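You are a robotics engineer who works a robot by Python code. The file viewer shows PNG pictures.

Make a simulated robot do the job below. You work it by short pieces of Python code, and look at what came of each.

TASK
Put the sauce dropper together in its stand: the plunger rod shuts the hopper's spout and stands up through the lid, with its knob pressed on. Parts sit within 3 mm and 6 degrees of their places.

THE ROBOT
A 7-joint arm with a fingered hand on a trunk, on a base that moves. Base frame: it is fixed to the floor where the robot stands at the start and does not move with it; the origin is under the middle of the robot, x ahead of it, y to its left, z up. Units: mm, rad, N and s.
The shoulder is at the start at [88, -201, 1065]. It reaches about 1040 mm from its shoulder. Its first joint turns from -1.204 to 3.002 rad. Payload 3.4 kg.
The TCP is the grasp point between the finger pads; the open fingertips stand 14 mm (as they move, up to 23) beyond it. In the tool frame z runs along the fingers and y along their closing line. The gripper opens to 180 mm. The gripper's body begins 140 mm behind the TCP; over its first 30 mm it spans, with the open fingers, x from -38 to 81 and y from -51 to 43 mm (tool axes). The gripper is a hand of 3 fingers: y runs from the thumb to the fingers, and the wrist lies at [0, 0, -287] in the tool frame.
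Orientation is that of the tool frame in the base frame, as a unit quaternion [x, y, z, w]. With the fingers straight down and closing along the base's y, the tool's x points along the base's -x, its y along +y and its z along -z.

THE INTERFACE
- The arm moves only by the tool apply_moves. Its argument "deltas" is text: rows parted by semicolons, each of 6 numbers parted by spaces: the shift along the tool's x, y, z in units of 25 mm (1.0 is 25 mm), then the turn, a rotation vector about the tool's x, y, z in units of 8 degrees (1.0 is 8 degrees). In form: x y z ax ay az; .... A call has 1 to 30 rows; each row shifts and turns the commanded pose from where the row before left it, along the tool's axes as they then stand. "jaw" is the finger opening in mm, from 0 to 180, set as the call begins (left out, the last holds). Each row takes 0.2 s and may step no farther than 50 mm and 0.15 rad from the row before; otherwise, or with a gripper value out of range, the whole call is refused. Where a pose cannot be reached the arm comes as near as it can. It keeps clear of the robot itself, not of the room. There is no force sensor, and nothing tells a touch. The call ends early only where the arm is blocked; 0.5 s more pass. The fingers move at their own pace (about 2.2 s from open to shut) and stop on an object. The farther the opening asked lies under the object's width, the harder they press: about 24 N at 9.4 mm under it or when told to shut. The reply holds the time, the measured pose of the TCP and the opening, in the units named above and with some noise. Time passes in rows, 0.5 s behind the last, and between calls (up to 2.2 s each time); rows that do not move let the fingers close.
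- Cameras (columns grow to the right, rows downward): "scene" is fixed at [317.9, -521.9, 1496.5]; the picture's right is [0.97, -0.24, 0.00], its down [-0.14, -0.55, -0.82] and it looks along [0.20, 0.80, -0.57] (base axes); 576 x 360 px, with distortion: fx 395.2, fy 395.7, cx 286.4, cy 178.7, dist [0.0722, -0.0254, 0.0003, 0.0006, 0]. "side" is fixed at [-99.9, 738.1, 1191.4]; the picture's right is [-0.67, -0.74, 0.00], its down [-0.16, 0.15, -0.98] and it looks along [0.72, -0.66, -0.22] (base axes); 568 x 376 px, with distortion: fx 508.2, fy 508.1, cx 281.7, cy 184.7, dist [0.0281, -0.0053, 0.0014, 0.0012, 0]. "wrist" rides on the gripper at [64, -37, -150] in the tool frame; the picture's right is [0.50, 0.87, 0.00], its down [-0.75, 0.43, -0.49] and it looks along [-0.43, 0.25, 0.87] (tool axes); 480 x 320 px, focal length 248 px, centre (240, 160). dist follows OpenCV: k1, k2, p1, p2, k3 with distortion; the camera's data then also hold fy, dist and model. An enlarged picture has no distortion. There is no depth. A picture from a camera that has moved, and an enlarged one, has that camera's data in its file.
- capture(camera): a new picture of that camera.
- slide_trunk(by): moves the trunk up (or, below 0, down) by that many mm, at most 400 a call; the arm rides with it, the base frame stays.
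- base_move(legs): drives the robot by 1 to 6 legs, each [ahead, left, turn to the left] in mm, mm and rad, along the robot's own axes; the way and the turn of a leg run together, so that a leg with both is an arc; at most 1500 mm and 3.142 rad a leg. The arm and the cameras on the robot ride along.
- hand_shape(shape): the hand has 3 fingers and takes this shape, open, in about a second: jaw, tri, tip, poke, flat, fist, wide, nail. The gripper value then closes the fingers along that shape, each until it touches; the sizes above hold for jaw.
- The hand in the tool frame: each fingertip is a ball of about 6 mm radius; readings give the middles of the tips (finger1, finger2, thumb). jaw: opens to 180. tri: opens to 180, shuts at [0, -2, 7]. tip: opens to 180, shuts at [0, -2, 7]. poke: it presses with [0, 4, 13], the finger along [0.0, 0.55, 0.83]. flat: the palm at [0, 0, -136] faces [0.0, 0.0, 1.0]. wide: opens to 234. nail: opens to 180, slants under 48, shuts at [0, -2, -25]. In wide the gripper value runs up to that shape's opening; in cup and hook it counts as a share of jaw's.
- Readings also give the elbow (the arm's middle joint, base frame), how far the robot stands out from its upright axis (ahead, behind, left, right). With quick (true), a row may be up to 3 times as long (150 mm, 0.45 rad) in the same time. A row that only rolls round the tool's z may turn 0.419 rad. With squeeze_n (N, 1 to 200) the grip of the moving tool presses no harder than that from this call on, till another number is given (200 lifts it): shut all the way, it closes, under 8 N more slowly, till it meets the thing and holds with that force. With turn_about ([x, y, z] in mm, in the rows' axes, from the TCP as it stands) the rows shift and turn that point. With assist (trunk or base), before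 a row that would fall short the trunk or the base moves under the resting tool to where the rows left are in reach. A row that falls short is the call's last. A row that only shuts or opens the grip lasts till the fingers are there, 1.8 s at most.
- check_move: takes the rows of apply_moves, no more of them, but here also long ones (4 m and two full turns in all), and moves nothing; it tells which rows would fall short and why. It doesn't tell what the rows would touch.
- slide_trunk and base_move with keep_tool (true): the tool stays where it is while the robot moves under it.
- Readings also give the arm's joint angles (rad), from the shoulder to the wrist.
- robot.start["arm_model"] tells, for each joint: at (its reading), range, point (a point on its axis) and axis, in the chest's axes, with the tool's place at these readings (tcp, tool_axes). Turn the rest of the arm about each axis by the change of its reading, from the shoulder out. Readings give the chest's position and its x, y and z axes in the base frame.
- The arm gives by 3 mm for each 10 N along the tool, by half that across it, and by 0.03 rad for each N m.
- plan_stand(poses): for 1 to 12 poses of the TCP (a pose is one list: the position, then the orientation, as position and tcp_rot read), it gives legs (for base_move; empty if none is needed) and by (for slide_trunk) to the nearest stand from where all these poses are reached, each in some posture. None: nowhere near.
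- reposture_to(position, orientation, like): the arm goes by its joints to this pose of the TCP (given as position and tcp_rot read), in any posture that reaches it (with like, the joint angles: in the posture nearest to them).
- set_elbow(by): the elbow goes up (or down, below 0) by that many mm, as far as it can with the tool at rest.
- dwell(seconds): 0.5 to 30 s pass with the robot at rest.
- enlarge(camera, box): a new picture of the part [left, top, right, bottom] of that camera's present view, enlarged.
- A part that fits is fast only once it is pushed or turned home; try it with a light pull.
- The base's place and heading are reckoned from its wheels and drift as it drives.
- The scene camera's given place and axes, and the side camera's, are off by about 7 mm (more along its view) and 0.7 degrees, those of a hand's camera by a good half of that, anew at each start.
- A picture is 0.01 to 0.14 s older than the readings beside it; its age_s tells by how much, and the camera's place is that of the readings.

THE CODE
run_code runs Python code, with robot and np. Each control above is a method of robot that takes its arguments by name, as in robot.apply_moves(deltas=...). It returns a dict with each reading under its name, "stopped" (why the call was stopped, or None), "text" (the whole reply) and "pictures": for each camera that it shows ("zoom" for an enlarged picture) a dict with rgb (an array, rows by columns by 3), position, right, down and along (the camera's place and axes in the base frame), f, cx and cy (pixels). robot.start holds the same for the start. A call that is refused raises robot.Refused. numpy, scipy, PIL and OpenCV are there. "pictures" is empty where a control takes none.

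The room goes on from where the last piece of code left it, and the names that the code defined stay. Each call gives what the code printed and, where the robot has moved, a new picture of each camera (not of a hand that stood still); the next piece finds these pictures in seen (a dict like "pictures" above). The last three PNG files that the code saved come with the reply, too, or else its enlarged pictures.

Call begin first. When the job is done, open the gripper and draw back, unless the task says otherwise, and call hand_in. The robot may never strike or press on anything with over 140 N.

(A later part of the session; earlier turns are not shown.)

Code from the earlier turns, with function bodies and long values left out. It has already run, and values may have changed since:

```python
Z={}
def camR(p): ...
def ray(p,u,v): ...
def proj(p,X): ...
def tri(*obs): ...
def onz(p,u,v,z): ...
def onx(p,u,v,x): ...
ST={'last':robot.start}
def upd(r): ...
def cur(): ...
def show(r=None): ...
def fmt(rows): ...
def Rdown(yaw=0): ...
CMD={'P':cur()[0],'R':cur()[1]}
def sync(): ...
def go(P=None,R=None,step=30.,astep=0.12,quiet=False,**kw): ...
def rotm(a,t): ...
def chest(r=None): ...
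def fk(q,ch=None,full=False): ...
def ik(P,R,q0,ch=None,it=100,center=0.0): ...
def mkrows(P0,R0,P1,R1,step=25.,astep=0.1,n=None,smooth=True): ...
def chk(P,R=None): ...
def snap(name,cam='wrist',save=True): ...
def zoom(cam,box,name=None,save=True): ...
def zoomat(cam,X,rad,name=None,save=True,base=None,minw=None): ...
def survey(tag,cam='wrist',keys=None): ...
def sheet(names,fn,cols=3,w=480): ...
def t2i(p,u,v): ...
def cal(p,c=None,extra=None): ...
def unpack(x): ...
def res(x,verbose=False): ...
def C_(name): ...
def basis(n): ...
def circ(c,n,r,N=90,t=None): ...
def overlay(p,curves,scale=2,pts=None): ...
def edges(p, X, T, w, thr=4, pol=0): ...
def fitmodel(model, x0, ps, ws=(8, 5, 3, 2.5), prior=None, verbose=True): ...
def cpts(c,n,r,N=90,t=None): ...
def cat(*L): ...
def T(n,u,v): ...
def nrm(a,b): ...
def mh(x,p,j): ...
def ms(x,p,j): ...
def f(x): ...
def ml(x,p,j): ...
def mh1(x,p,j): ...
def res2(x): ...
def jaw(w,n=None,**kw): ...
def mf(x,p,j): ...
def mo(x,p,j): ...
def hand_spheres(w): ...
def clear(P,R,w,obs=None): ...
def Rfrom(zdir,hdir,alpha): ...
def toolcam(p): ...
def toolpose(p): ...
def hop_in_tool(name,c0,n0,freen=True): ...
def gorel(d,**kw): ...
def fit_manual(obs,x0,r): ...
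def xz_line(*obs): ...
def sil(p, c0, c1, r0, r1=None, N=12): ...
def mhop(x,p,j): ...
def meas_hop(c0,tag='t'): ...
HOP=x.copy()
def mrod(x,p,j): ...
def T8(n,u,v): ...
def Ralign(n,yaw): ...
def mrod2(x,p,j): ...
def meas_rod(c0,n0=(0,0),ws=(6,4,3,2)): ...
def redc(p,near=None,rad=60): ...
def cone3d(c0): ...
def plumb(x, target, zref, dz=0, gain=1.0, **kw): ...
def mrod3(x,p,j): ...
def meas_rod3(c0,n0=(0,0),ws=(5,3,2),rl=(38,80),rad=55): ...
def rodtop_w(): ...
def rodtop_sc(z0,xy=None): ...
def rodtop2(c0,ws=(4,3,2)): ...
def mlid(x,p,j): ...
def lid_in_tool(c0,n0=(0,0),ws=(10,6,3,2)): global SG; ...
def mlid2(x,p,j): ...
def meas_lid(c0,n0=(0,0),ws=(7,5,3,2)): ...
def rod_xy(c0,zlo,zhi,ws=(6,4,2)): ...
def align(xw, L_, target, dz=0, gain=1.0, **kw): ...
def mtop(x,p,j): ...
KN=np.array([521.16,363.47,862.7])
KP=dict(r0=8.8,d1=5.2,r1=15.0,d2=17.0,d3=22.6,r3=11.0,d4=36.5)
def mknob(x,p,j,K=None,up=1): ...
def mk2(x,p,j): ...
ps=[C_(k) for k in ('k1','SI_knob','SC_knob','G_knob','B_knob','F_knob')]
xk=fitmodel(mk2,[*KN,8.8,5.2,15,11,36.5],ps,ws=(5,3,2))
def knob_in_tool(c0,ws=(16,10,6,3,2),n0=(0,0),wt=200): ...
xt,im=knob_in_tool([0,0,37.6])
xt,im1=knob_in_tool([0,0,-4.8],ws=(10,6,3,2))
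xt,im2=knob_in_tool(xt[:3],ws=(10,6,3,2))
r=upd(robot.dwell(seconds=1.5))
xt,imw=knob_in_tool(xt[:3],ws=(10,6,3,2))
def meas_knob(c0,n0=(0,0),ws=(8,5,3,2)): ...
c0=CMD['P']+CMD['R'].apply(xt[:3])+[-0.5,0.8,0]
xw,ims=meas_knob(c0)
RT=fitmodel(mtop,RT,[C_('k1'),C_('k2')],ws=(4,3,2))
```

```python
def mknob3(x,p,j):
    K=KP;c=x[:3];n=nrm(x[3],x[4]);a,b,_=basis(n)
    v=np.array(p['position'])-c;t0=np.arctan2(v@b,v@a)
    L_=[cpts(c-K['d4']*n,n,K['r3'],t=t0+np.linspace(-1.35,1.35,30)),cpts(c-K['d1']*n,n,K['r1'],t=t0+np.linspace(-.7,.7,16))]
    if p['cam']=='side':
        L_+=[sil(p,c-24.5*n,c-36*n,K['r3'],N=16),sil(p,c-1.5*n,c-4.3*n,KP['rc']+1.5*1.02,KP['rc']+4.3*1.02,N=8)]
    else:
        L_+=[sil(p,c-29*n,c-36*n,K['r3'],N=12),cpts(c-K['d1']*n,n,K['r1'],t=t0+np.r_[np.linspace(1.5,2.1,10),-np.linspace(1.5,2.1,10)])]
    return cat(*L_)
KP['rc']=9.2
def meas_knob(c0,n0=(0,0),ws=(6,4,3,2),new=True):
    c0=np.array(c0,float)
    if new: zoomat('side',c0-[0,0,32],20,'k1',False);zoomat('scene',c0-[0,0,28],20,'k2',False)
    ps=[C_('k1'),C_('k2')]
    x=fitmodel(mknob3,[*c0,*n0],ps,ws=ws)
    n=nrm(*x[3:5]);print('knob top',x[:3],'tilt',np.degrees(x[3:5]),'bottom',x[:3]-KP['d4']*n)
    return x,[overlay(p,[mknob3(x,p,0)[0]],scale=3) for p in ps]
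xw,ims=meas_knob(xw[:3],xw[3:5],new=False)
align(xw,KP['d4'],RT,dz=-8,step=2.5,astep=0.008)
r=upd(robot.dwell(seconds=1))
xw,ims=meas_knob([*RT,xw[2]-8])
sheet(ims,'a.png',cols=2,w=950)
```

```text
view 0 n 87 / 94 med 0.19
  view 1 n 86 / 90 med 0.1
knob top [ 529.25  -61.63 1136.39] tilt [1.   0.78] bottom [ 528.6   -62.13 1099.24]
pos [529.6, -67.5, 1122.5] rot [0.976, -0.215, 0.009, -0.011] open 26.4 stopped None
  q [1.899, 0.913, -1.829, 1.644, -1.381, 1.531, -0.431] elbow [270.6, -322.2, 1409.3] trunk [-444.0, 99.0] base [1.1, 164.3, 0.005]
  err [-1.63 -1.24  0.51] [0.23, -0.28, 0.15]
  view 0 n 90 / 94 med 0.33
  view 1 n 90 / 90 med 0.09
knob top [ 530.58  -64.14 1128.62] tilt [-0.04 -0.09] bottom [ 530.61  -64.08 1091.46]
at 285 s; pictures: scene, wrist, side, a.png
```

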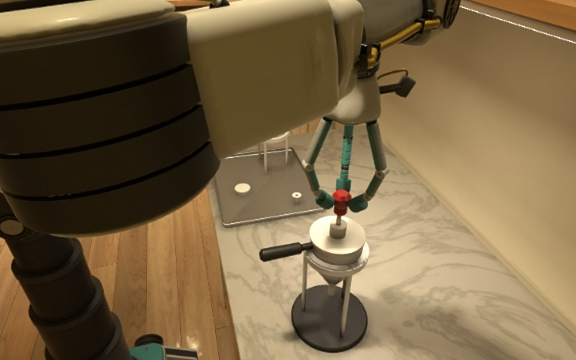

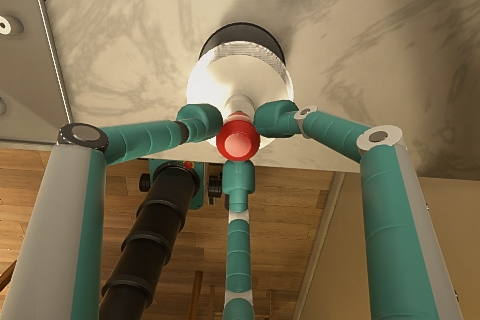

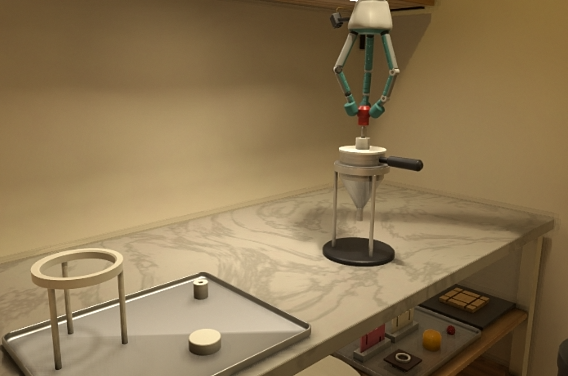

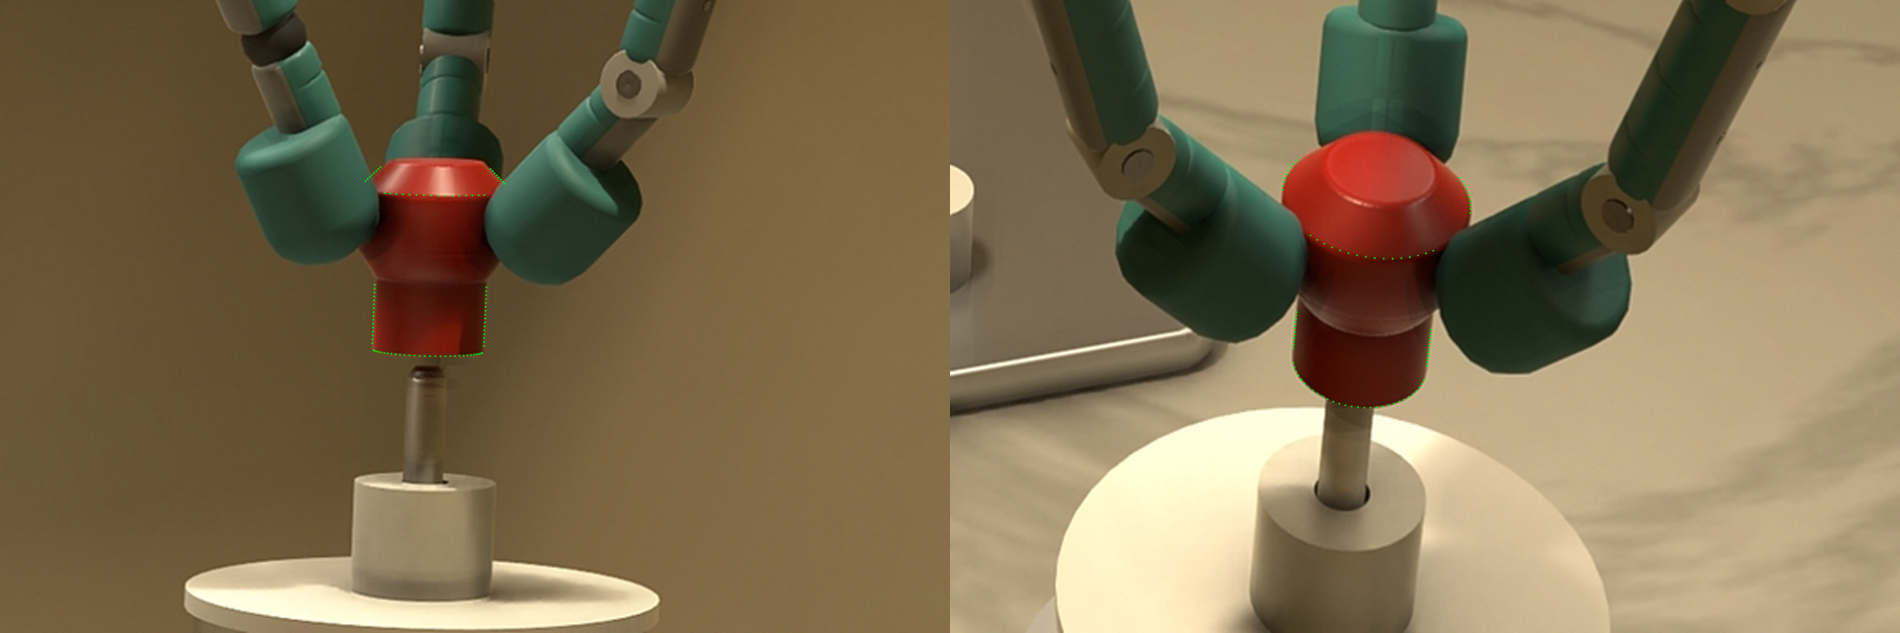

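```python
import io,contextlib
def qk(c0,n0=(0,0),**kw):
    with contextlib.redirect_stdout(io.StringIO()):
        return meas_knob(c0,n0,**kw)
go(CMD['P']+[-0.6,0.35,-2],step=1,quiet=True)
xw,ims=qk([*RT,xw[2]-2]);off0=xw[2]-CMD['P'][2];print(xw[:3],np.degrees(xw[3:5]),off0)
LOG=[]
def stepdown(dz,corr=0.0):
    global xw,ims
    n=nrm(*xw[3:5]);b=xw[:3]-KP['d4']*n
    go(CMD['P']+[*(corr*(RT-b[:2])),-dz],step=1.2,quiet=True)
    xw,ims=qk([xw[0],xw[1],xw[2]-dz*0.5],xw[3:5],ws=(12,8,5,3,2))
    lag=xw[2]-CMD['P'][2]-off0
    print('cmd z %.1f tcp %s knob %s tilt %s depth %.1f lag %.1f open %s'%(CMD['P'][2],ST['last']['position'],xw[:3],np.degrees(xw[3:5]),1087.5-(xw[2]-KP['d4']),lag,ST['last']['opening']))
    return lag
for i in range(7):
    lag=stepdown(2.5,0.5 if i==0 else 0)
    if lag>2: break
sheet(ims,'a.png',cols=2,w=950)
```

```text
[ 529.84  -63.77 1127.  ] [-0.04 -0.08] 7.015193097635574
cmd z 1117.5 tcp [528.0, -66.4, 1118.1] knob [ 529.43  -63.59 1124.26] tilt [-0.07 -0.09] depth 0.4 lag -0.2 open 26.4
cmd z 1115.0 tcp [529.6, -66.1, 1114.6] knob [ 529.48  -63.66 1121.81] tilt [-0.09 -0.3 ] depth 2.8 lag -0.2 open 26.5
cmd z 1112.5 tcp [527.9, -65.8, 1111.8] knob [ 529.45  -63.59 1119.26] tilt [-0.04 -0.31] depth 5.4 lag -0.2 open 26.5
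cmd z 1110.0 tcp [528.8, -65.4, 1110.0] knob [ 529.7   -63.27 1116.77] tilt [-0.09 -0.25] depth 7.9 lag -0.2 open 26.6
cmd z 1107.5 tcp [528.7, -65.2, 1107.3] knob [ 529.43  -63.39 1113.68] tilt [-0.14 -0.55] depth 11.0 lag -0.8 open 26.5
cmd z 1105.0 tcp [529.6, -65.5, 1105.0] knob [ 529.75  -63.25 1111.4 ] tilt [-0.03 -0.48] depth 13.3 lag -0.6 open 26.6
cmd z 1102.5 tcp [528.1, -65.6, 1103.5] knob [ 529.27  -63.76 1111.53] tilt [-0.3   0.33] depth 13.1 lag 2.0 open 27.6
at 294 s; pictures: scene, wrist, side, a.png
```

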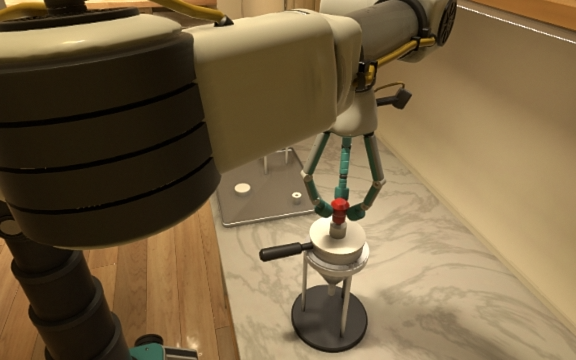

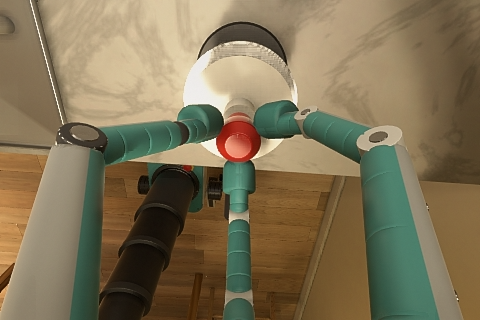

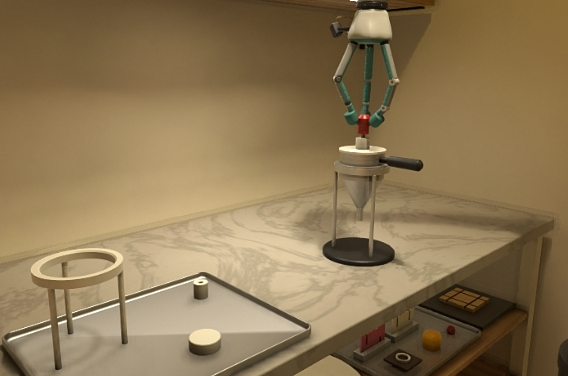

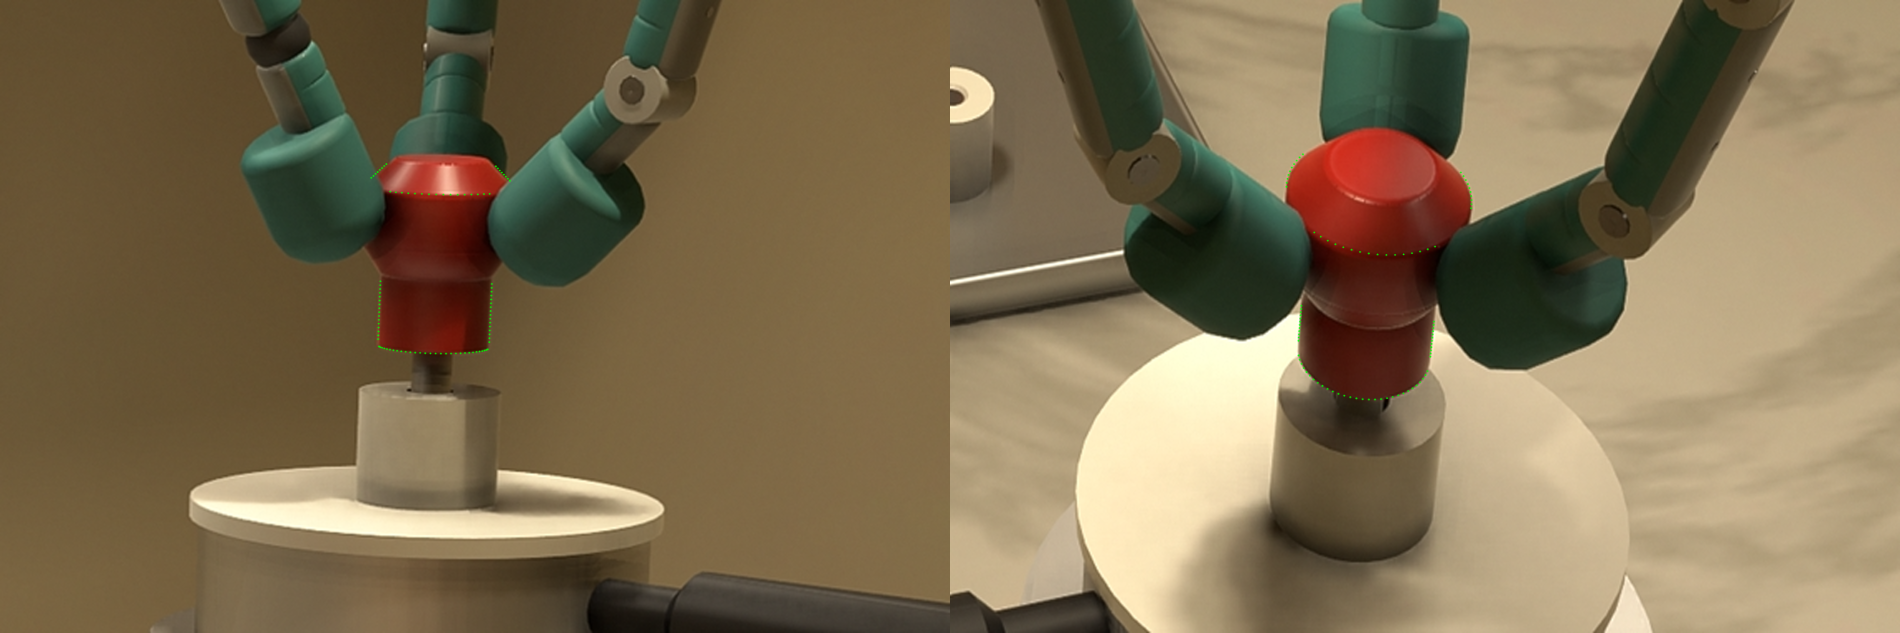

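```python
for i in range(4):
    lag=stepdown(2.0)
    with contextlib.redirect_stdout(io.StringIO()): xt,imw=knob_in_tool(xt[:3],ws=(10,6,3,2))
    print('   in tool',xt[:3],ST['last']['fingertips'])
    if xt[2]<-9: break
sheet(ims,'a.png',cols=2,w=950)
```

```text
cmd z 1100.5 tcp [529.6, -67.1, 1105.2] knob [ 530.06  -63.66 1111.52] tilt [-0.03  0.43] depth 13.1 lag 4.0 open 27.7
   in tool [-0.22 -0.73 -6.34] [[14.4, 8.9, 6.8], [-16.0, 9.3, 6.0], [0.0, -17.6, 6.6]]
cmd z 1098.5 tcp [529.5, -66.6, 1104.9] knob [ 530.21  -63.2  1111.49] tilt [0.02 0.56] depth 13.2 lag 6.0 open 27.6
   in tool [-0.3  -0.79 -6.34] [[14.4, 8.9, 6.8], [-16.0, 9.3, 6.0], [0.0, -17.6, 6.6]]
cmd z 1096.5 tcp [529.8, -64.9, 1104.0] knob [ 529.45  -62.34 1111.44] tilt [-0.25  0.8 ] depth 13.2 lag 7.9 open 28.3
   in tool [-0.31 -0.88 -6.74] [[14.9, 9.1, 5.9], [-16.0, 9.3, 6.0], [0.0, -17.6, 6.6]]
cmd z 1094.5 tcp [530.1, -65.2, 1103.6] knob [ 529.87  -62.43 1111.41] tilt [-0.13  0.75] depth 13.3 lag 9.9 open 28.8
   in tool [-0.28 -1.08 -6.99] [[14.9, 9.1, 5.9], [-16.0, 9.3, 6.0], [0.0, -17.6, 6.6]]
at 297 s; pictures: scene, wrist, side, a.png
```

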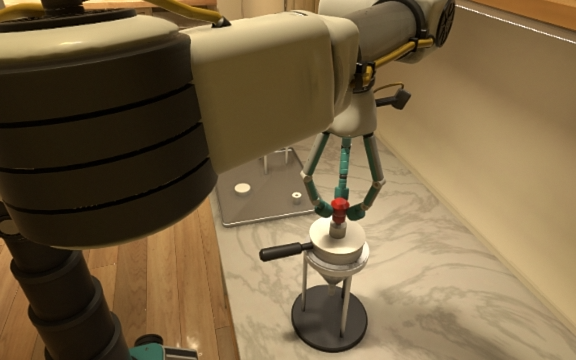

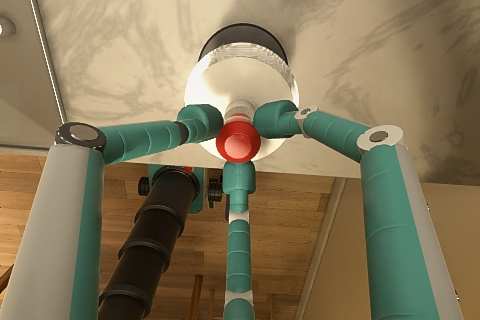

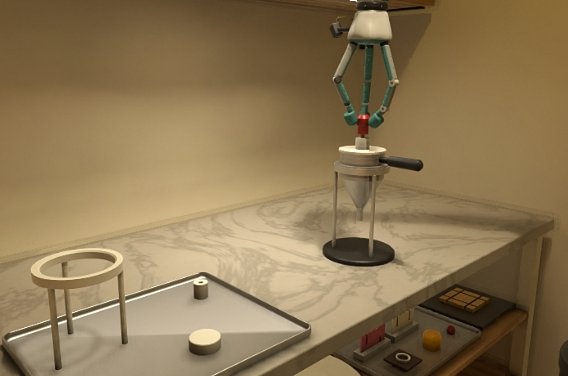

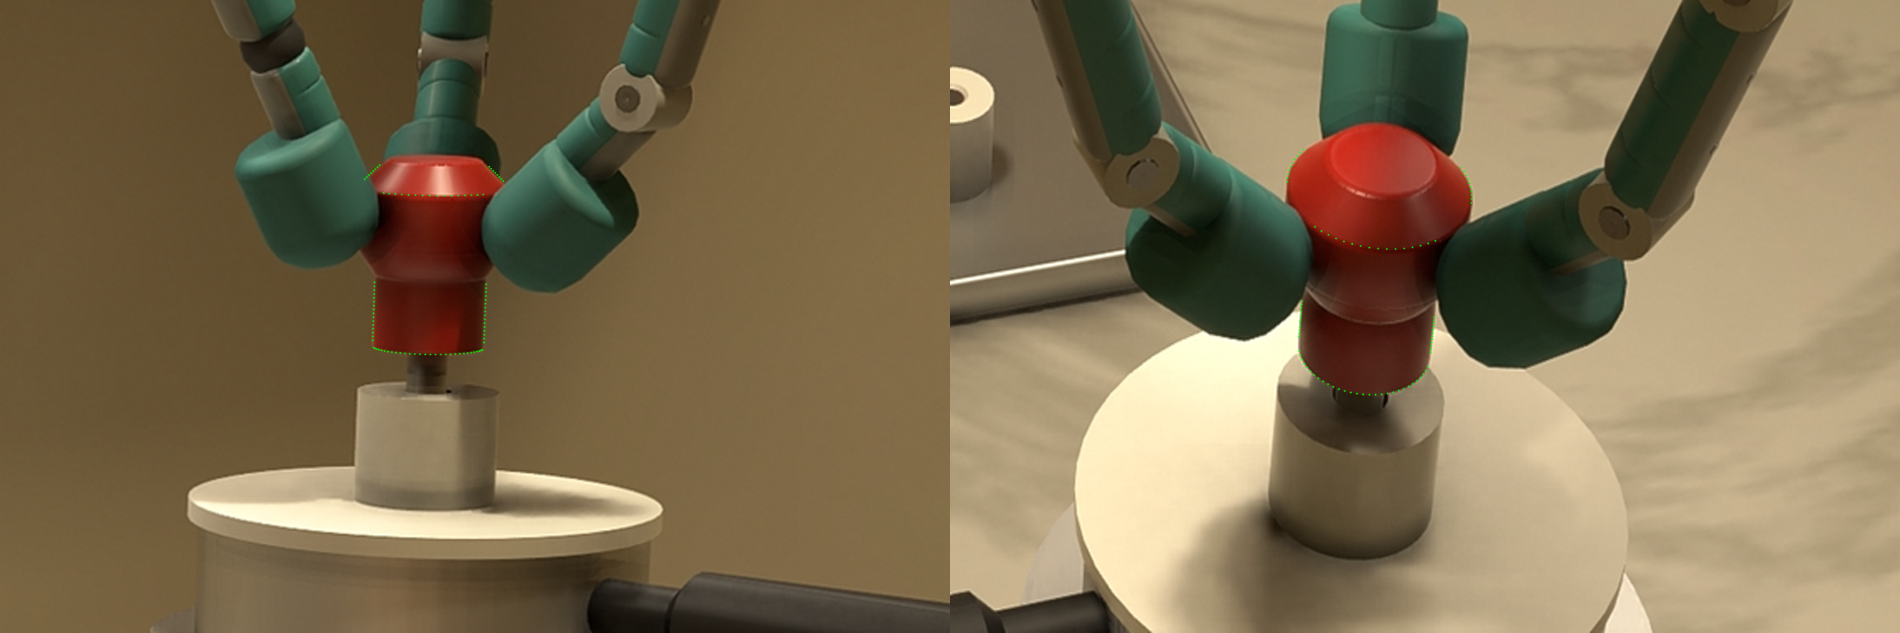

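```python
go(CMD['P']+[0,0,9],step=2,quiet=True)
xw,ims0=qk(xw[:3],xw[3:5]);print(xw[:3],np.degrees(xw[3:5]))
go(CMD['P']+[0,0,17],step=2,quiet=True)
xw,ims=qk(xw[:3]+[0,0,16.5],xw[3:5],ws=(12,8,5,3,2));print(xw[:3],np.degrees(xw[3:5]))
zoomat('side',[530,-64,1000],125,'t1',False)
sheet(['k1','k2','t1'],'a.png',cols=2,w=900)
```

```text
[ 529.92  -63.51 1111.47] [-0.13  0.44]
[ 529.44  -63.63 1126.01] [-0.39  0.13]
at 302 s; pictures: scene, wrist, side, a.png
```

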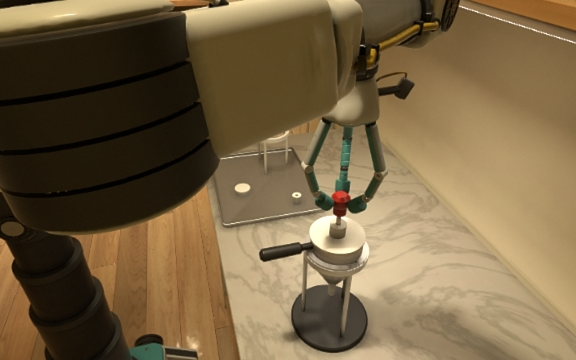

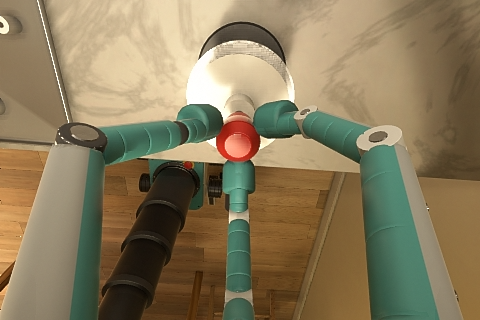

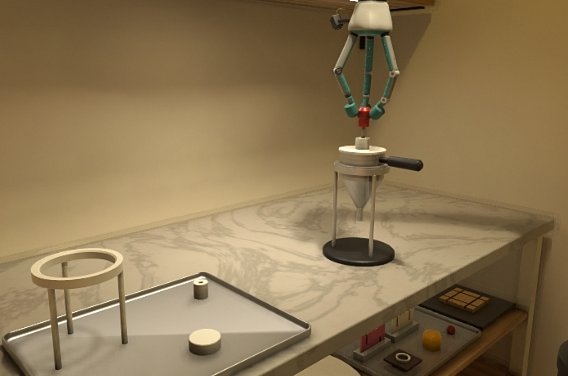

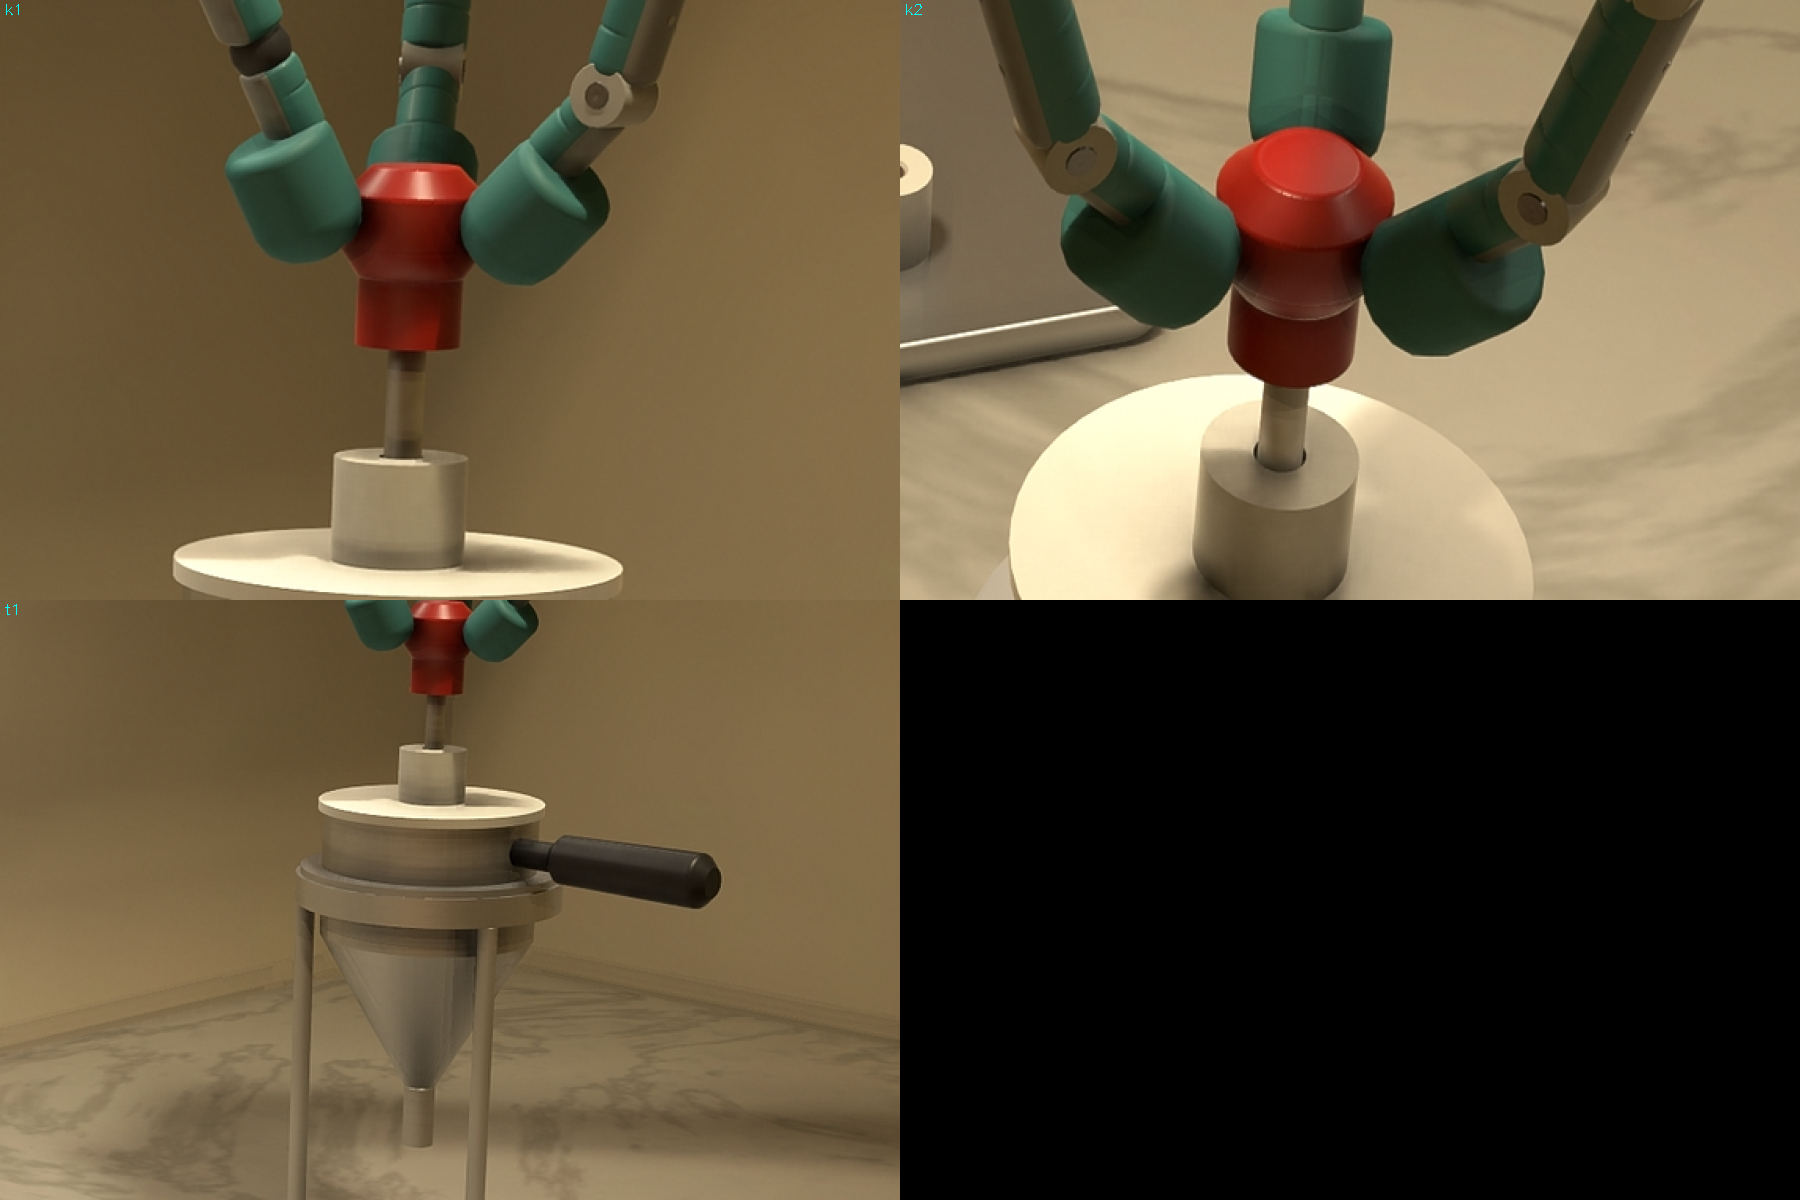

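```python
go(CMD['P']+[0,0,4],step=2,quiet=True)
r=upd(robot.dwell(seconds=1))
xw,ims=qk(xw[:3]+[0,0,4],xw[3:5],ws=(12,8,5,3,2));print(xw[:3],np.degrees(xw[3:5]))
p=C_('k1')
sheet([overlay(p,[circ([*RT,1087.5],[0,0,1],8,30)]),'k2'],'a.png',cols=2,w=900)
```

```text
[ 529.43  -63.51 1130.05] [-0.41  0.12]
at 304 s; pictures: scene, wrist, side, a.png
```

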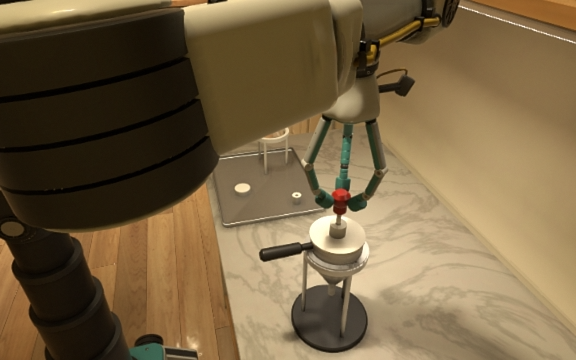

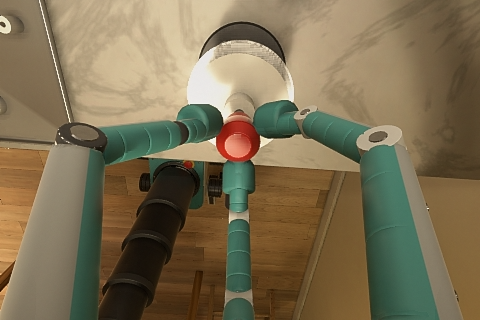

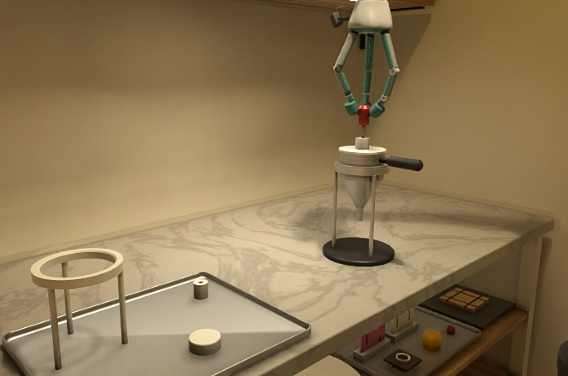

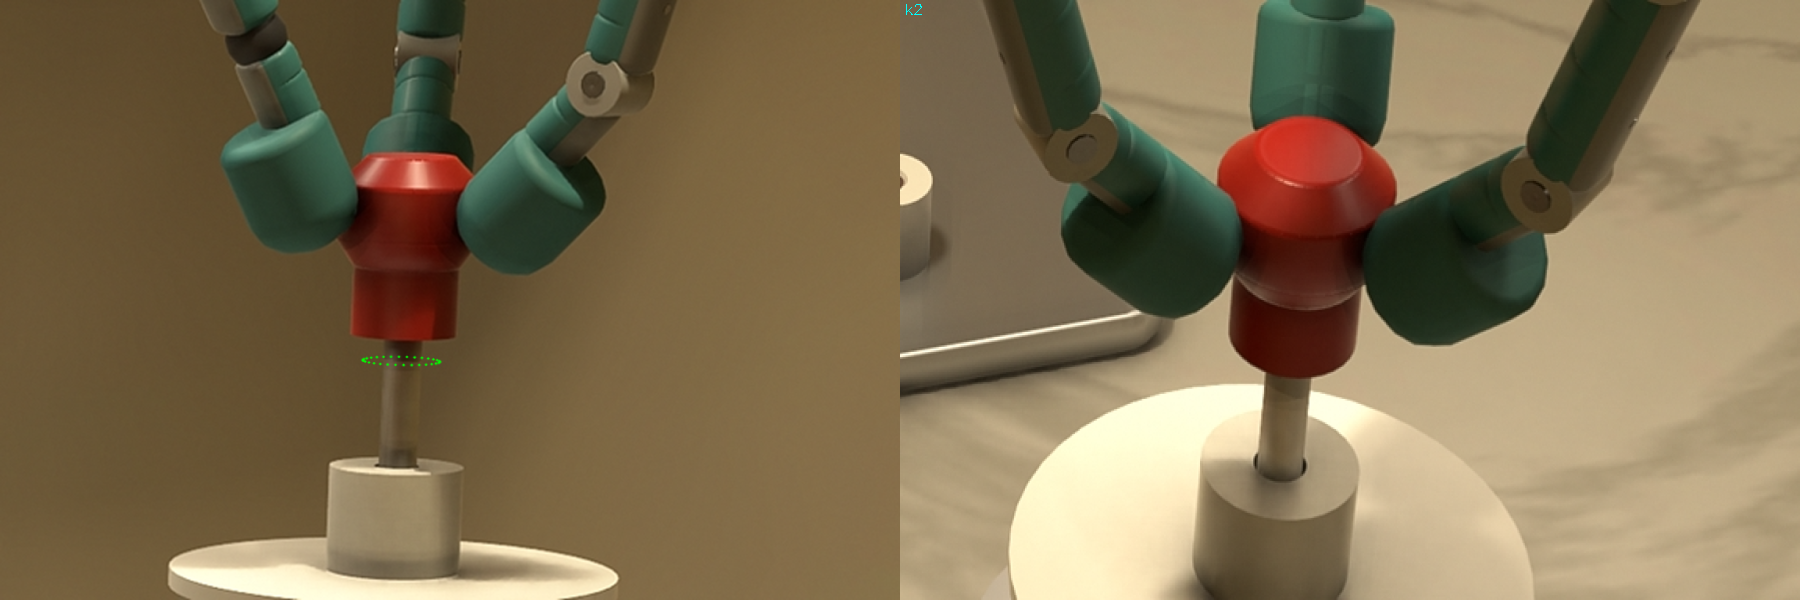

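```python
go(CMD['P']+[0.4,-0.4,-17.5],step=2,quiet=True)
xw,ims=qk([*RT,1112.5],ws=(12,8,5,3,2));print(xw[:3],np.degrees(xw[3:5]))
go(CMD['P']+[0,0,-5],step=1.5,quiet=True)
xw,ims=qk([*RT,1111.5],ws=(12,8,5,3,2));print(xw[:3],np.degrees(xw[3:5]))
go(CMD['P']+[0,0,3],step=1.5,quiet=True)
r=jaw(35,3);print(r['opening'])
r=jaw(70,2);print(r['opening'])
go(CMD['P']+[0,0,70],step=12,quiet=True)
go([470,90,1200],Rdown(-170),step=20,jaw=120,squeeze_n=200)
r=upd(robot.dwell(seconds=3))
xw,ims=meas_knob([*RT,1111.5])
xl2,ims2=meas_lid([530,-64,1065.5])
xh2,ims3=meas_hop([530,-64,1039.6])
zoomat('side',[530,-64,965],165,'f1',False);zoomat('scene',[530,-64,990],140,'f2',False)
sheet(['f1','f2','k1','k2'],'a.png',cols=2,w=850)
```

```text
[ 529.37  -63.95 1113.38] [-0.23  0.13]
[ 529.71  -63.82 1111.96] [-0.1   0.27]
34.5
68.9
pos [467.5, 89.6, 1199.4] rot [0.996, 0.086, 0.003, -0.005] open 121.1 stopped None
  q [1.967, 0.632, -1.698, 1.73, -1.25, 1.621, -0.656] elbow [329.7, -236.0, 1461.9] trunk [-444.0, 99.0] base [1.1, 164.3, 0.005]
  err [-2.5 -0.4 -0.6] [0.6, -0.29, -0.13]
  view 0 n 94 / 94 med 0.23
  view 1 n 89 / 90 med 0.1
knob top [ 530.07  -64.23 1111.91] tilt [-0.07 -0.25] bottom [ 530.11  -64.06 1074.75]
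  view 0 n 181 / 200 med 0.07
  view 1 n 164 / 200 med 0.14
lid top [ 529.87  -63.57 1065.49] tilt [-0.1   0.09] bottom [ 529.93  -63.63 1030.49]
  view 0 n 140 / 318 med 0.67
  view 1 n 96 / 318 med 0.25
  view 0 n 46 / 90 med 0.54
  view 1 n 63 / 90 med 0.1
hopper [ 529.92  -64.22 1039.7 ] tilt deg [-0.29  0.75] ring [ 529.88  -64.32 1012.9    55.97]
at 321 s; pictures: scene, wrist, side, a.png
```

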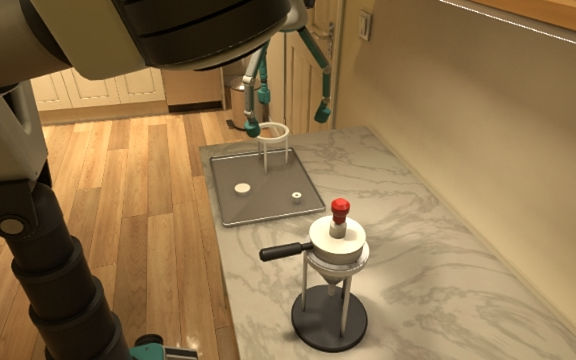

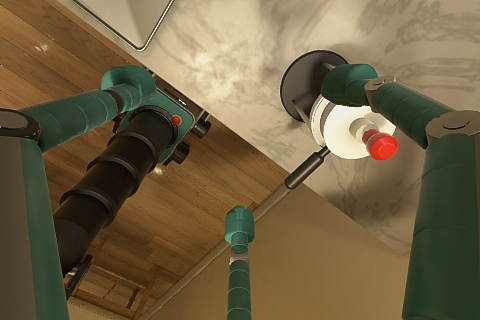

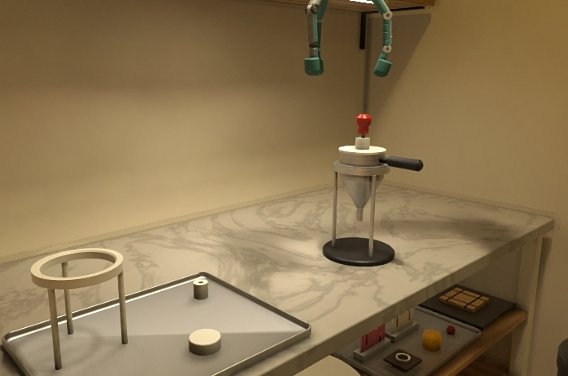

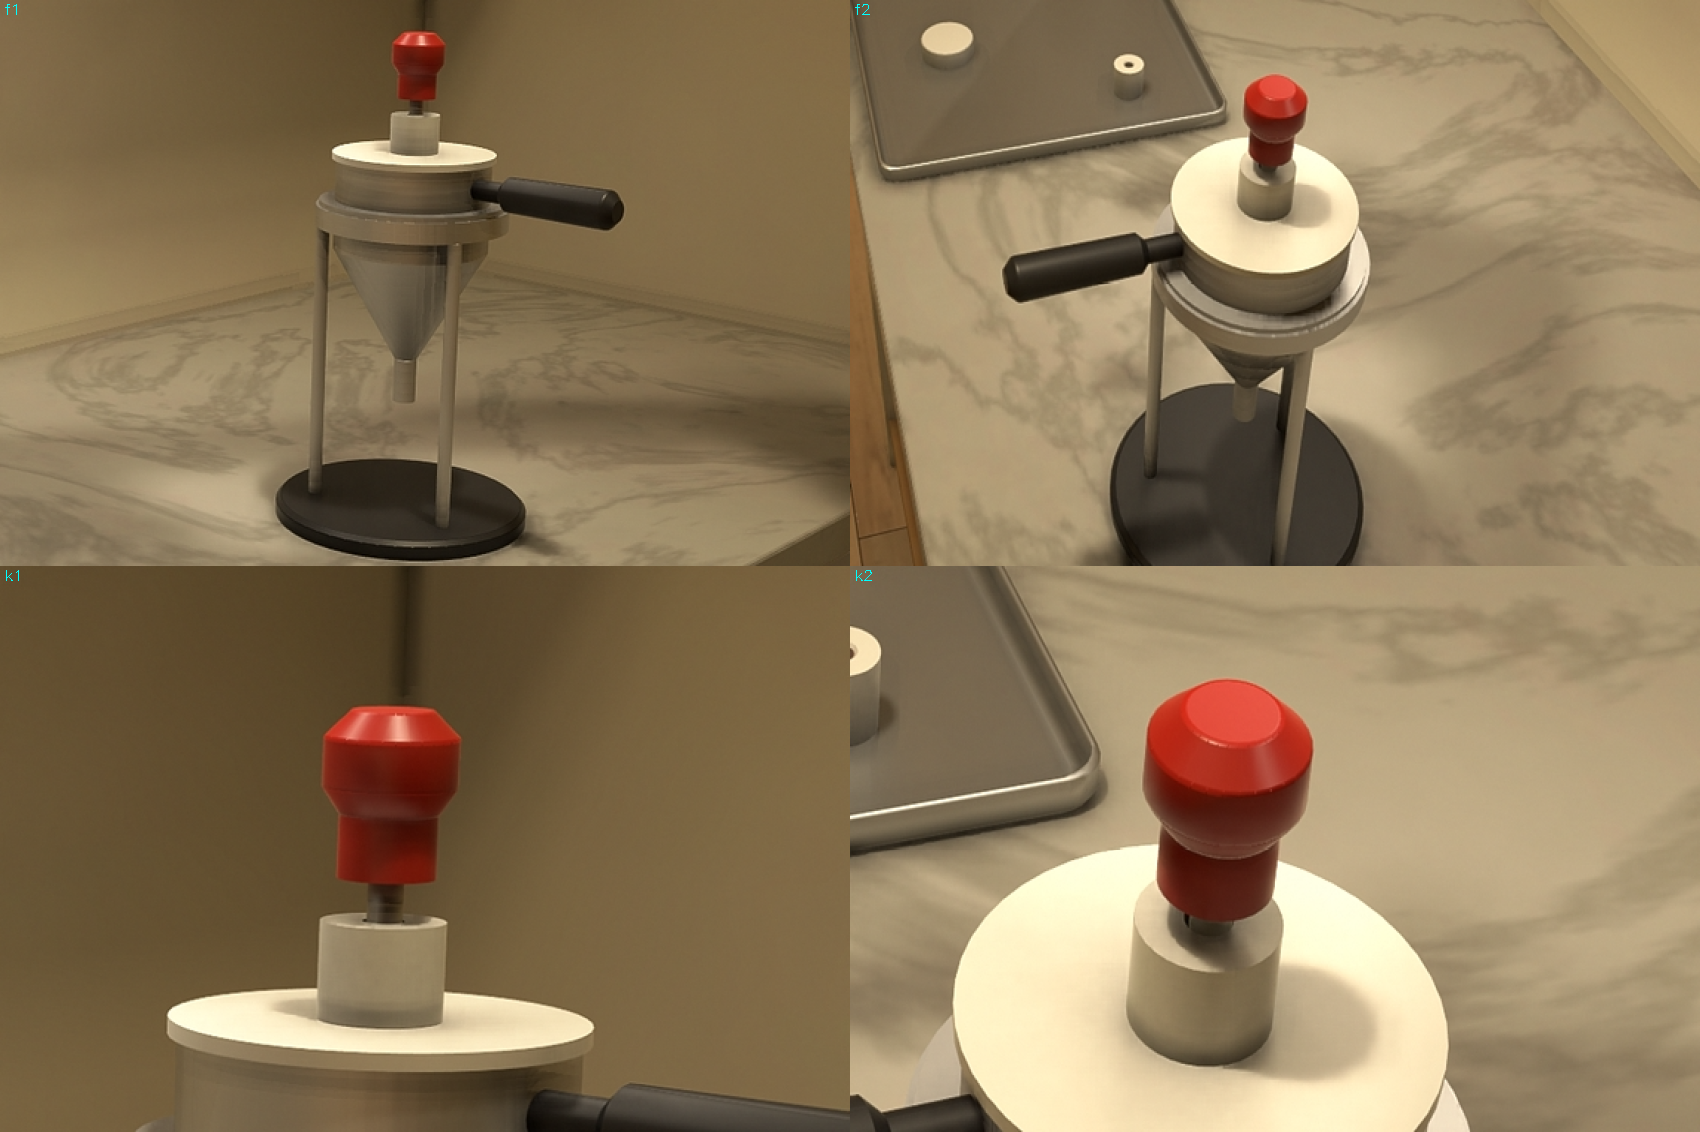

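```python
go([530.9,-65.2,1175],Rdown(-205),step=20,jaw=46,quiet=True)
go([530.9,-65.2,1135],step=10,quiet=True)
r=upd(robot.dwell(seconds=1))
xt,imw=knob_in_tool([0,0,23.5])
gorel([xt[0]+0.3,xt[1]+0.3,xt[2]+3.5],step=5)
r=upd(robot.dwell(seconds=0.5))
xt,imw=knob_in_tool([0,0,-3.5])
if np.linalg.norm(xt[:2])>0.8:
    gorel([xt[0],xt[1],0],step=1,quiet=True);xt,imw=knob_in_tool([0,0,-3.5])
r=jaw(34,2);r=jaw(0,5,squeeze_n=24);print(r['opening'],r['fingertips'])
xw,ims=qk([*RT,1111.9]);off0=xw[2]-CMD['P'][2];print(xw[:3],np.degrees(xw[3:5]),off0)
for i in range(5):
    lag=stepdown(3.0)
    with contextlib.redirect_stdout(io.StringIO()): xt,imw=knob_in_tool(xt[:3],ws=(10,6,3,2))
    print('   in tool',xt[:3])
    if xt[2]<-8.5 or np.linalg.norm(xw[:2]-HOP[:2])>2.5: break
sheet(ims,'a.png',cols=2,w=800)
```

```text
view 0 n 75 / 90 med 0.14
knob in tool [ 1.3   0.12 23.83] [-1.15  0.24]
pos [529.6, -67.1, 1107.6] rot [0.976, -0.217, 0.0, -0.003] open 46.1 stopped None
  q [1.887, 0.897, -1.857, 1.634, -1.382, 1.515, -0.431] elbow [276.9, -320.1, 1410.8] trunk [-444.0, 99.0] base [1.2, 164.3, 0.005]
  err [-2.57 -0.84 -0.07] [0.34, -0.07, -0.07]
  view 0 n 78 / 90 med 0.18
knob in tool [-0.31 -0.95 -3.71] [-1.33  0.62]
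  view 0 n 76 / 90 med 0.17
knob in tool [-0.5   0.06 -3.36] [-1.19  0.3 ]
25.1 [[17.3, 11.4, 7.0], [-14.6, 9.5, 6.9], [-0.6, -16.0, 5.5]]
[ 530.29  -66.28 1112.35] [-0.41 -1.6 ] 4.682068121536986
cmd z 1104.7 tcp [528.8, -64.5, 1105.1] knob [ 530.75  -66.   1111.52] tilt [-0.19 -1.26] depth 13.1 lag 2.2 open 25.1
   in tool [ 1.02  1.56 -4.5 ]
cmd z 1101.7 tcp [528.7, -64.3, 1104.6] knob [ 530.62  -66.05 1111.44] tilt [-0.25 -1.31] depth 13.2 lag 5.1 open 25.1
   in tool [ 1.09  1.72 -4.75]
cmd z 1098.7 tcp [529.2, -64.4, 1105.1] knob [ 530.88  -65.35 1111.38] tilt [-0.18 -1.13] depth 13.3 lag 8.0 open 25.5
   in tool [ 1.22  1.58 -5.24]
cmd z 1095.7 tcp [529.6, -63.9, 1104.7] knob [ 531.11  -64.84 1111.34] tilt [-0.11 -0.98] depth 13.3 lag 11.0 open 25.5
   in tool [ 1.22  1.56 -5.59]
cmd z 1092.7 tcp [530.2, -62.8, 1103.0] knob [ 531.23  -64.92 1111.3 ] tilt [-0.04 -0.99] depth 13.4 lag 13.9 open 25.6
   in tool [ 1.18  1.78 -5.92]
at 338 s; pictures: scene, wrist, side, a.png
```

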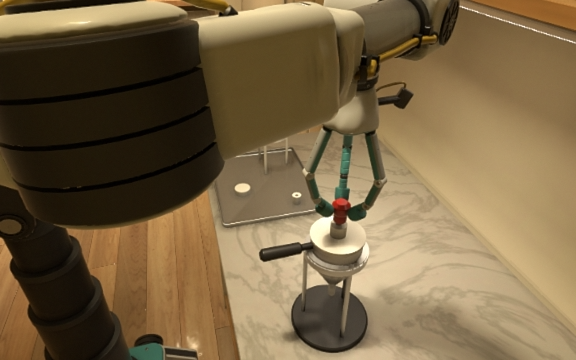

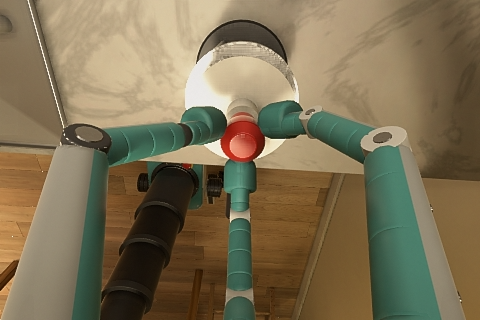

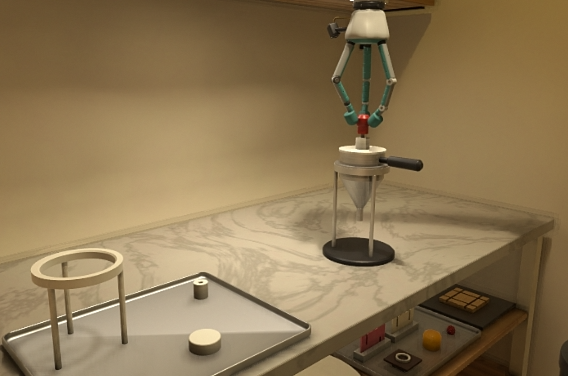

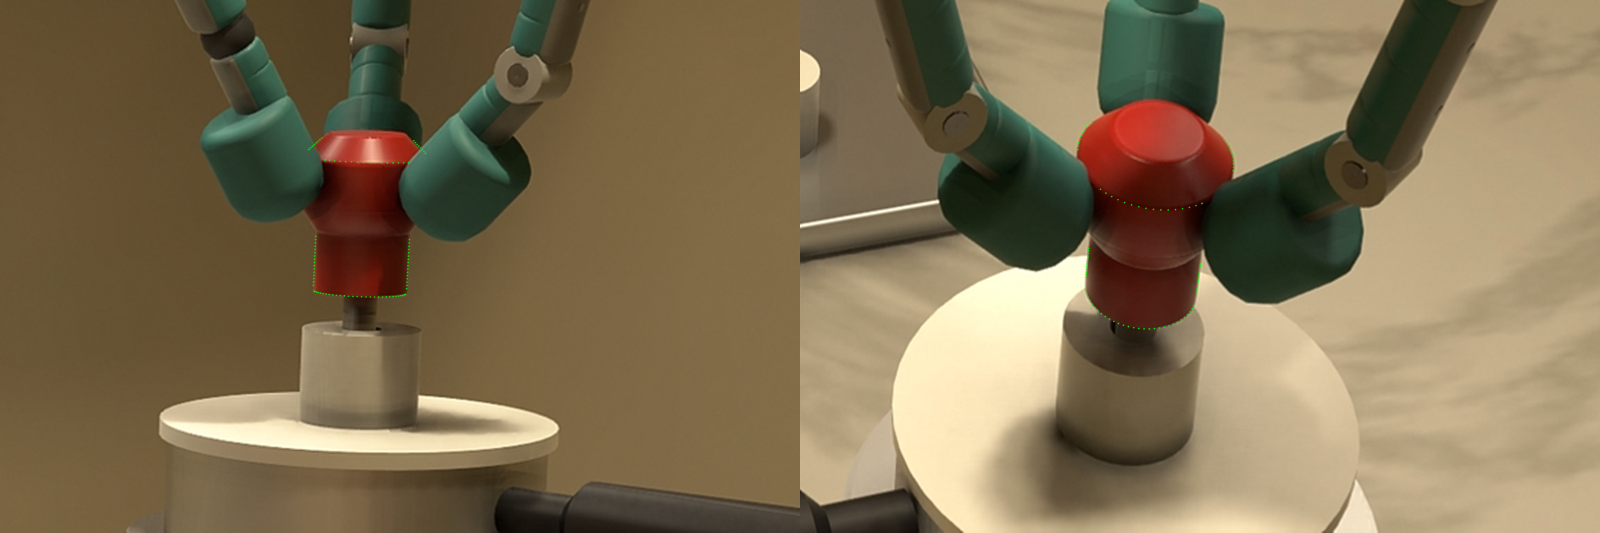

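```python
go(CMD['P']+[-0.5,1.6,10.5],step=2,quiet=True)
xw,ims=qk([*RT,1111.4]);print(xw[:3],np.degrees(xw[3:5]))
d=HOP[:2]-xw[:2]
go(CMD['P']+[*(d*0.8),0.5],step=1,quiet=True)
xw,ims=qk([*RT,1111.4]);print(xw[:3],np.degrees(xw[3:5]))
r=jaw(30,2);r=jaw(38,3);print(r['opening'])
r=jaw(70,2);print(r['opening'])
go(CMD['P']+[0,0,75],step=12,quiet=True)
go([420,150,1200],Rdown(-170),step=20,jaw=150,squeeze_n=200)
r=upd(robot.dwell(seconds=4))
xw,ims=meas_knob([*RT,1111.5])
xl2,ims2=meas_lid([530,-64,1065.5])
zoomat('side',[530,-64,975],90,'t1',False);zoomat('scene',[530,-64,985],90,'t2',False)
def mhop2(x,p,j):
    c=x[:3];n=nrm(x[3],x[4]);a,b,_=basis(n);v=np.array(p['position'])-c;t0=np.arctan2(v@b,v@a)
    return cat(cpts(c-24.04*n,n,53.93,t=t0+np.linspace(-1.8,1.8,60)),sil(p,c-126*n,c-144*n,5.5))
xh2=fitmodel(mhop2,[530,-64,1039.6,0,0],[C_('t1'),C_('t2')],ws=(3,2));print('hopper',xh2[:3],np.degrees(xh2[3:]))
zoomat('side',[530,-64,965],165,'f1',False);zoomat('scene',[530,-64,990],140,'f2',False)
sheet(['f1','f2','k1','k2'],'a.png',cols=2,w=850)
```

```text
[ 530.25  -64.63 1111.35] [-0.33 -0.88]
[ 529.96  -64.57 1111.38] [-0.41 -0.89]
37.8
69.8
pos [416.4, 150.7, 1200.3] rot [0.996, 0.088, 0.0, -0.003] open 151.8 stopped None
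  q [1.986, 0.513, -1.681, 1.812, -1.204, 1.576, -0.466] elbow [346.4, -197.2, 1476.2] trunk [-444.0, 99.0] base [1.1, 164.3, 0.005]
  err [-3.6  0.7  0.3] [0.34, 0.03, 0.1]
  view 0 n 92 / 94 med 0.24
  view 1 n 82 / 90 med 0.14
knob top [ 531.    -62.68 1111.56] tilt [0.3  0.48] bottom [ 530.81  -63.   1074.4 ]
  view 0 n 173 / 200 med 0.07
  view 1 n 164 / 200 med 0.13
lid top [ 530.51  -63.88 1065.5 ] tilt [-0.1   0.09] bottom [ 530.57  -63.93 1030.5 ]
  view 0 n 50 / 84 med 0.09
  view 1 n 56 / 84 med 0.17
hopper [ 529.68  -64.42 1040.04] [-0.33  0.67]
at 355 s; pictures: scene, wrist, side, a.png
```

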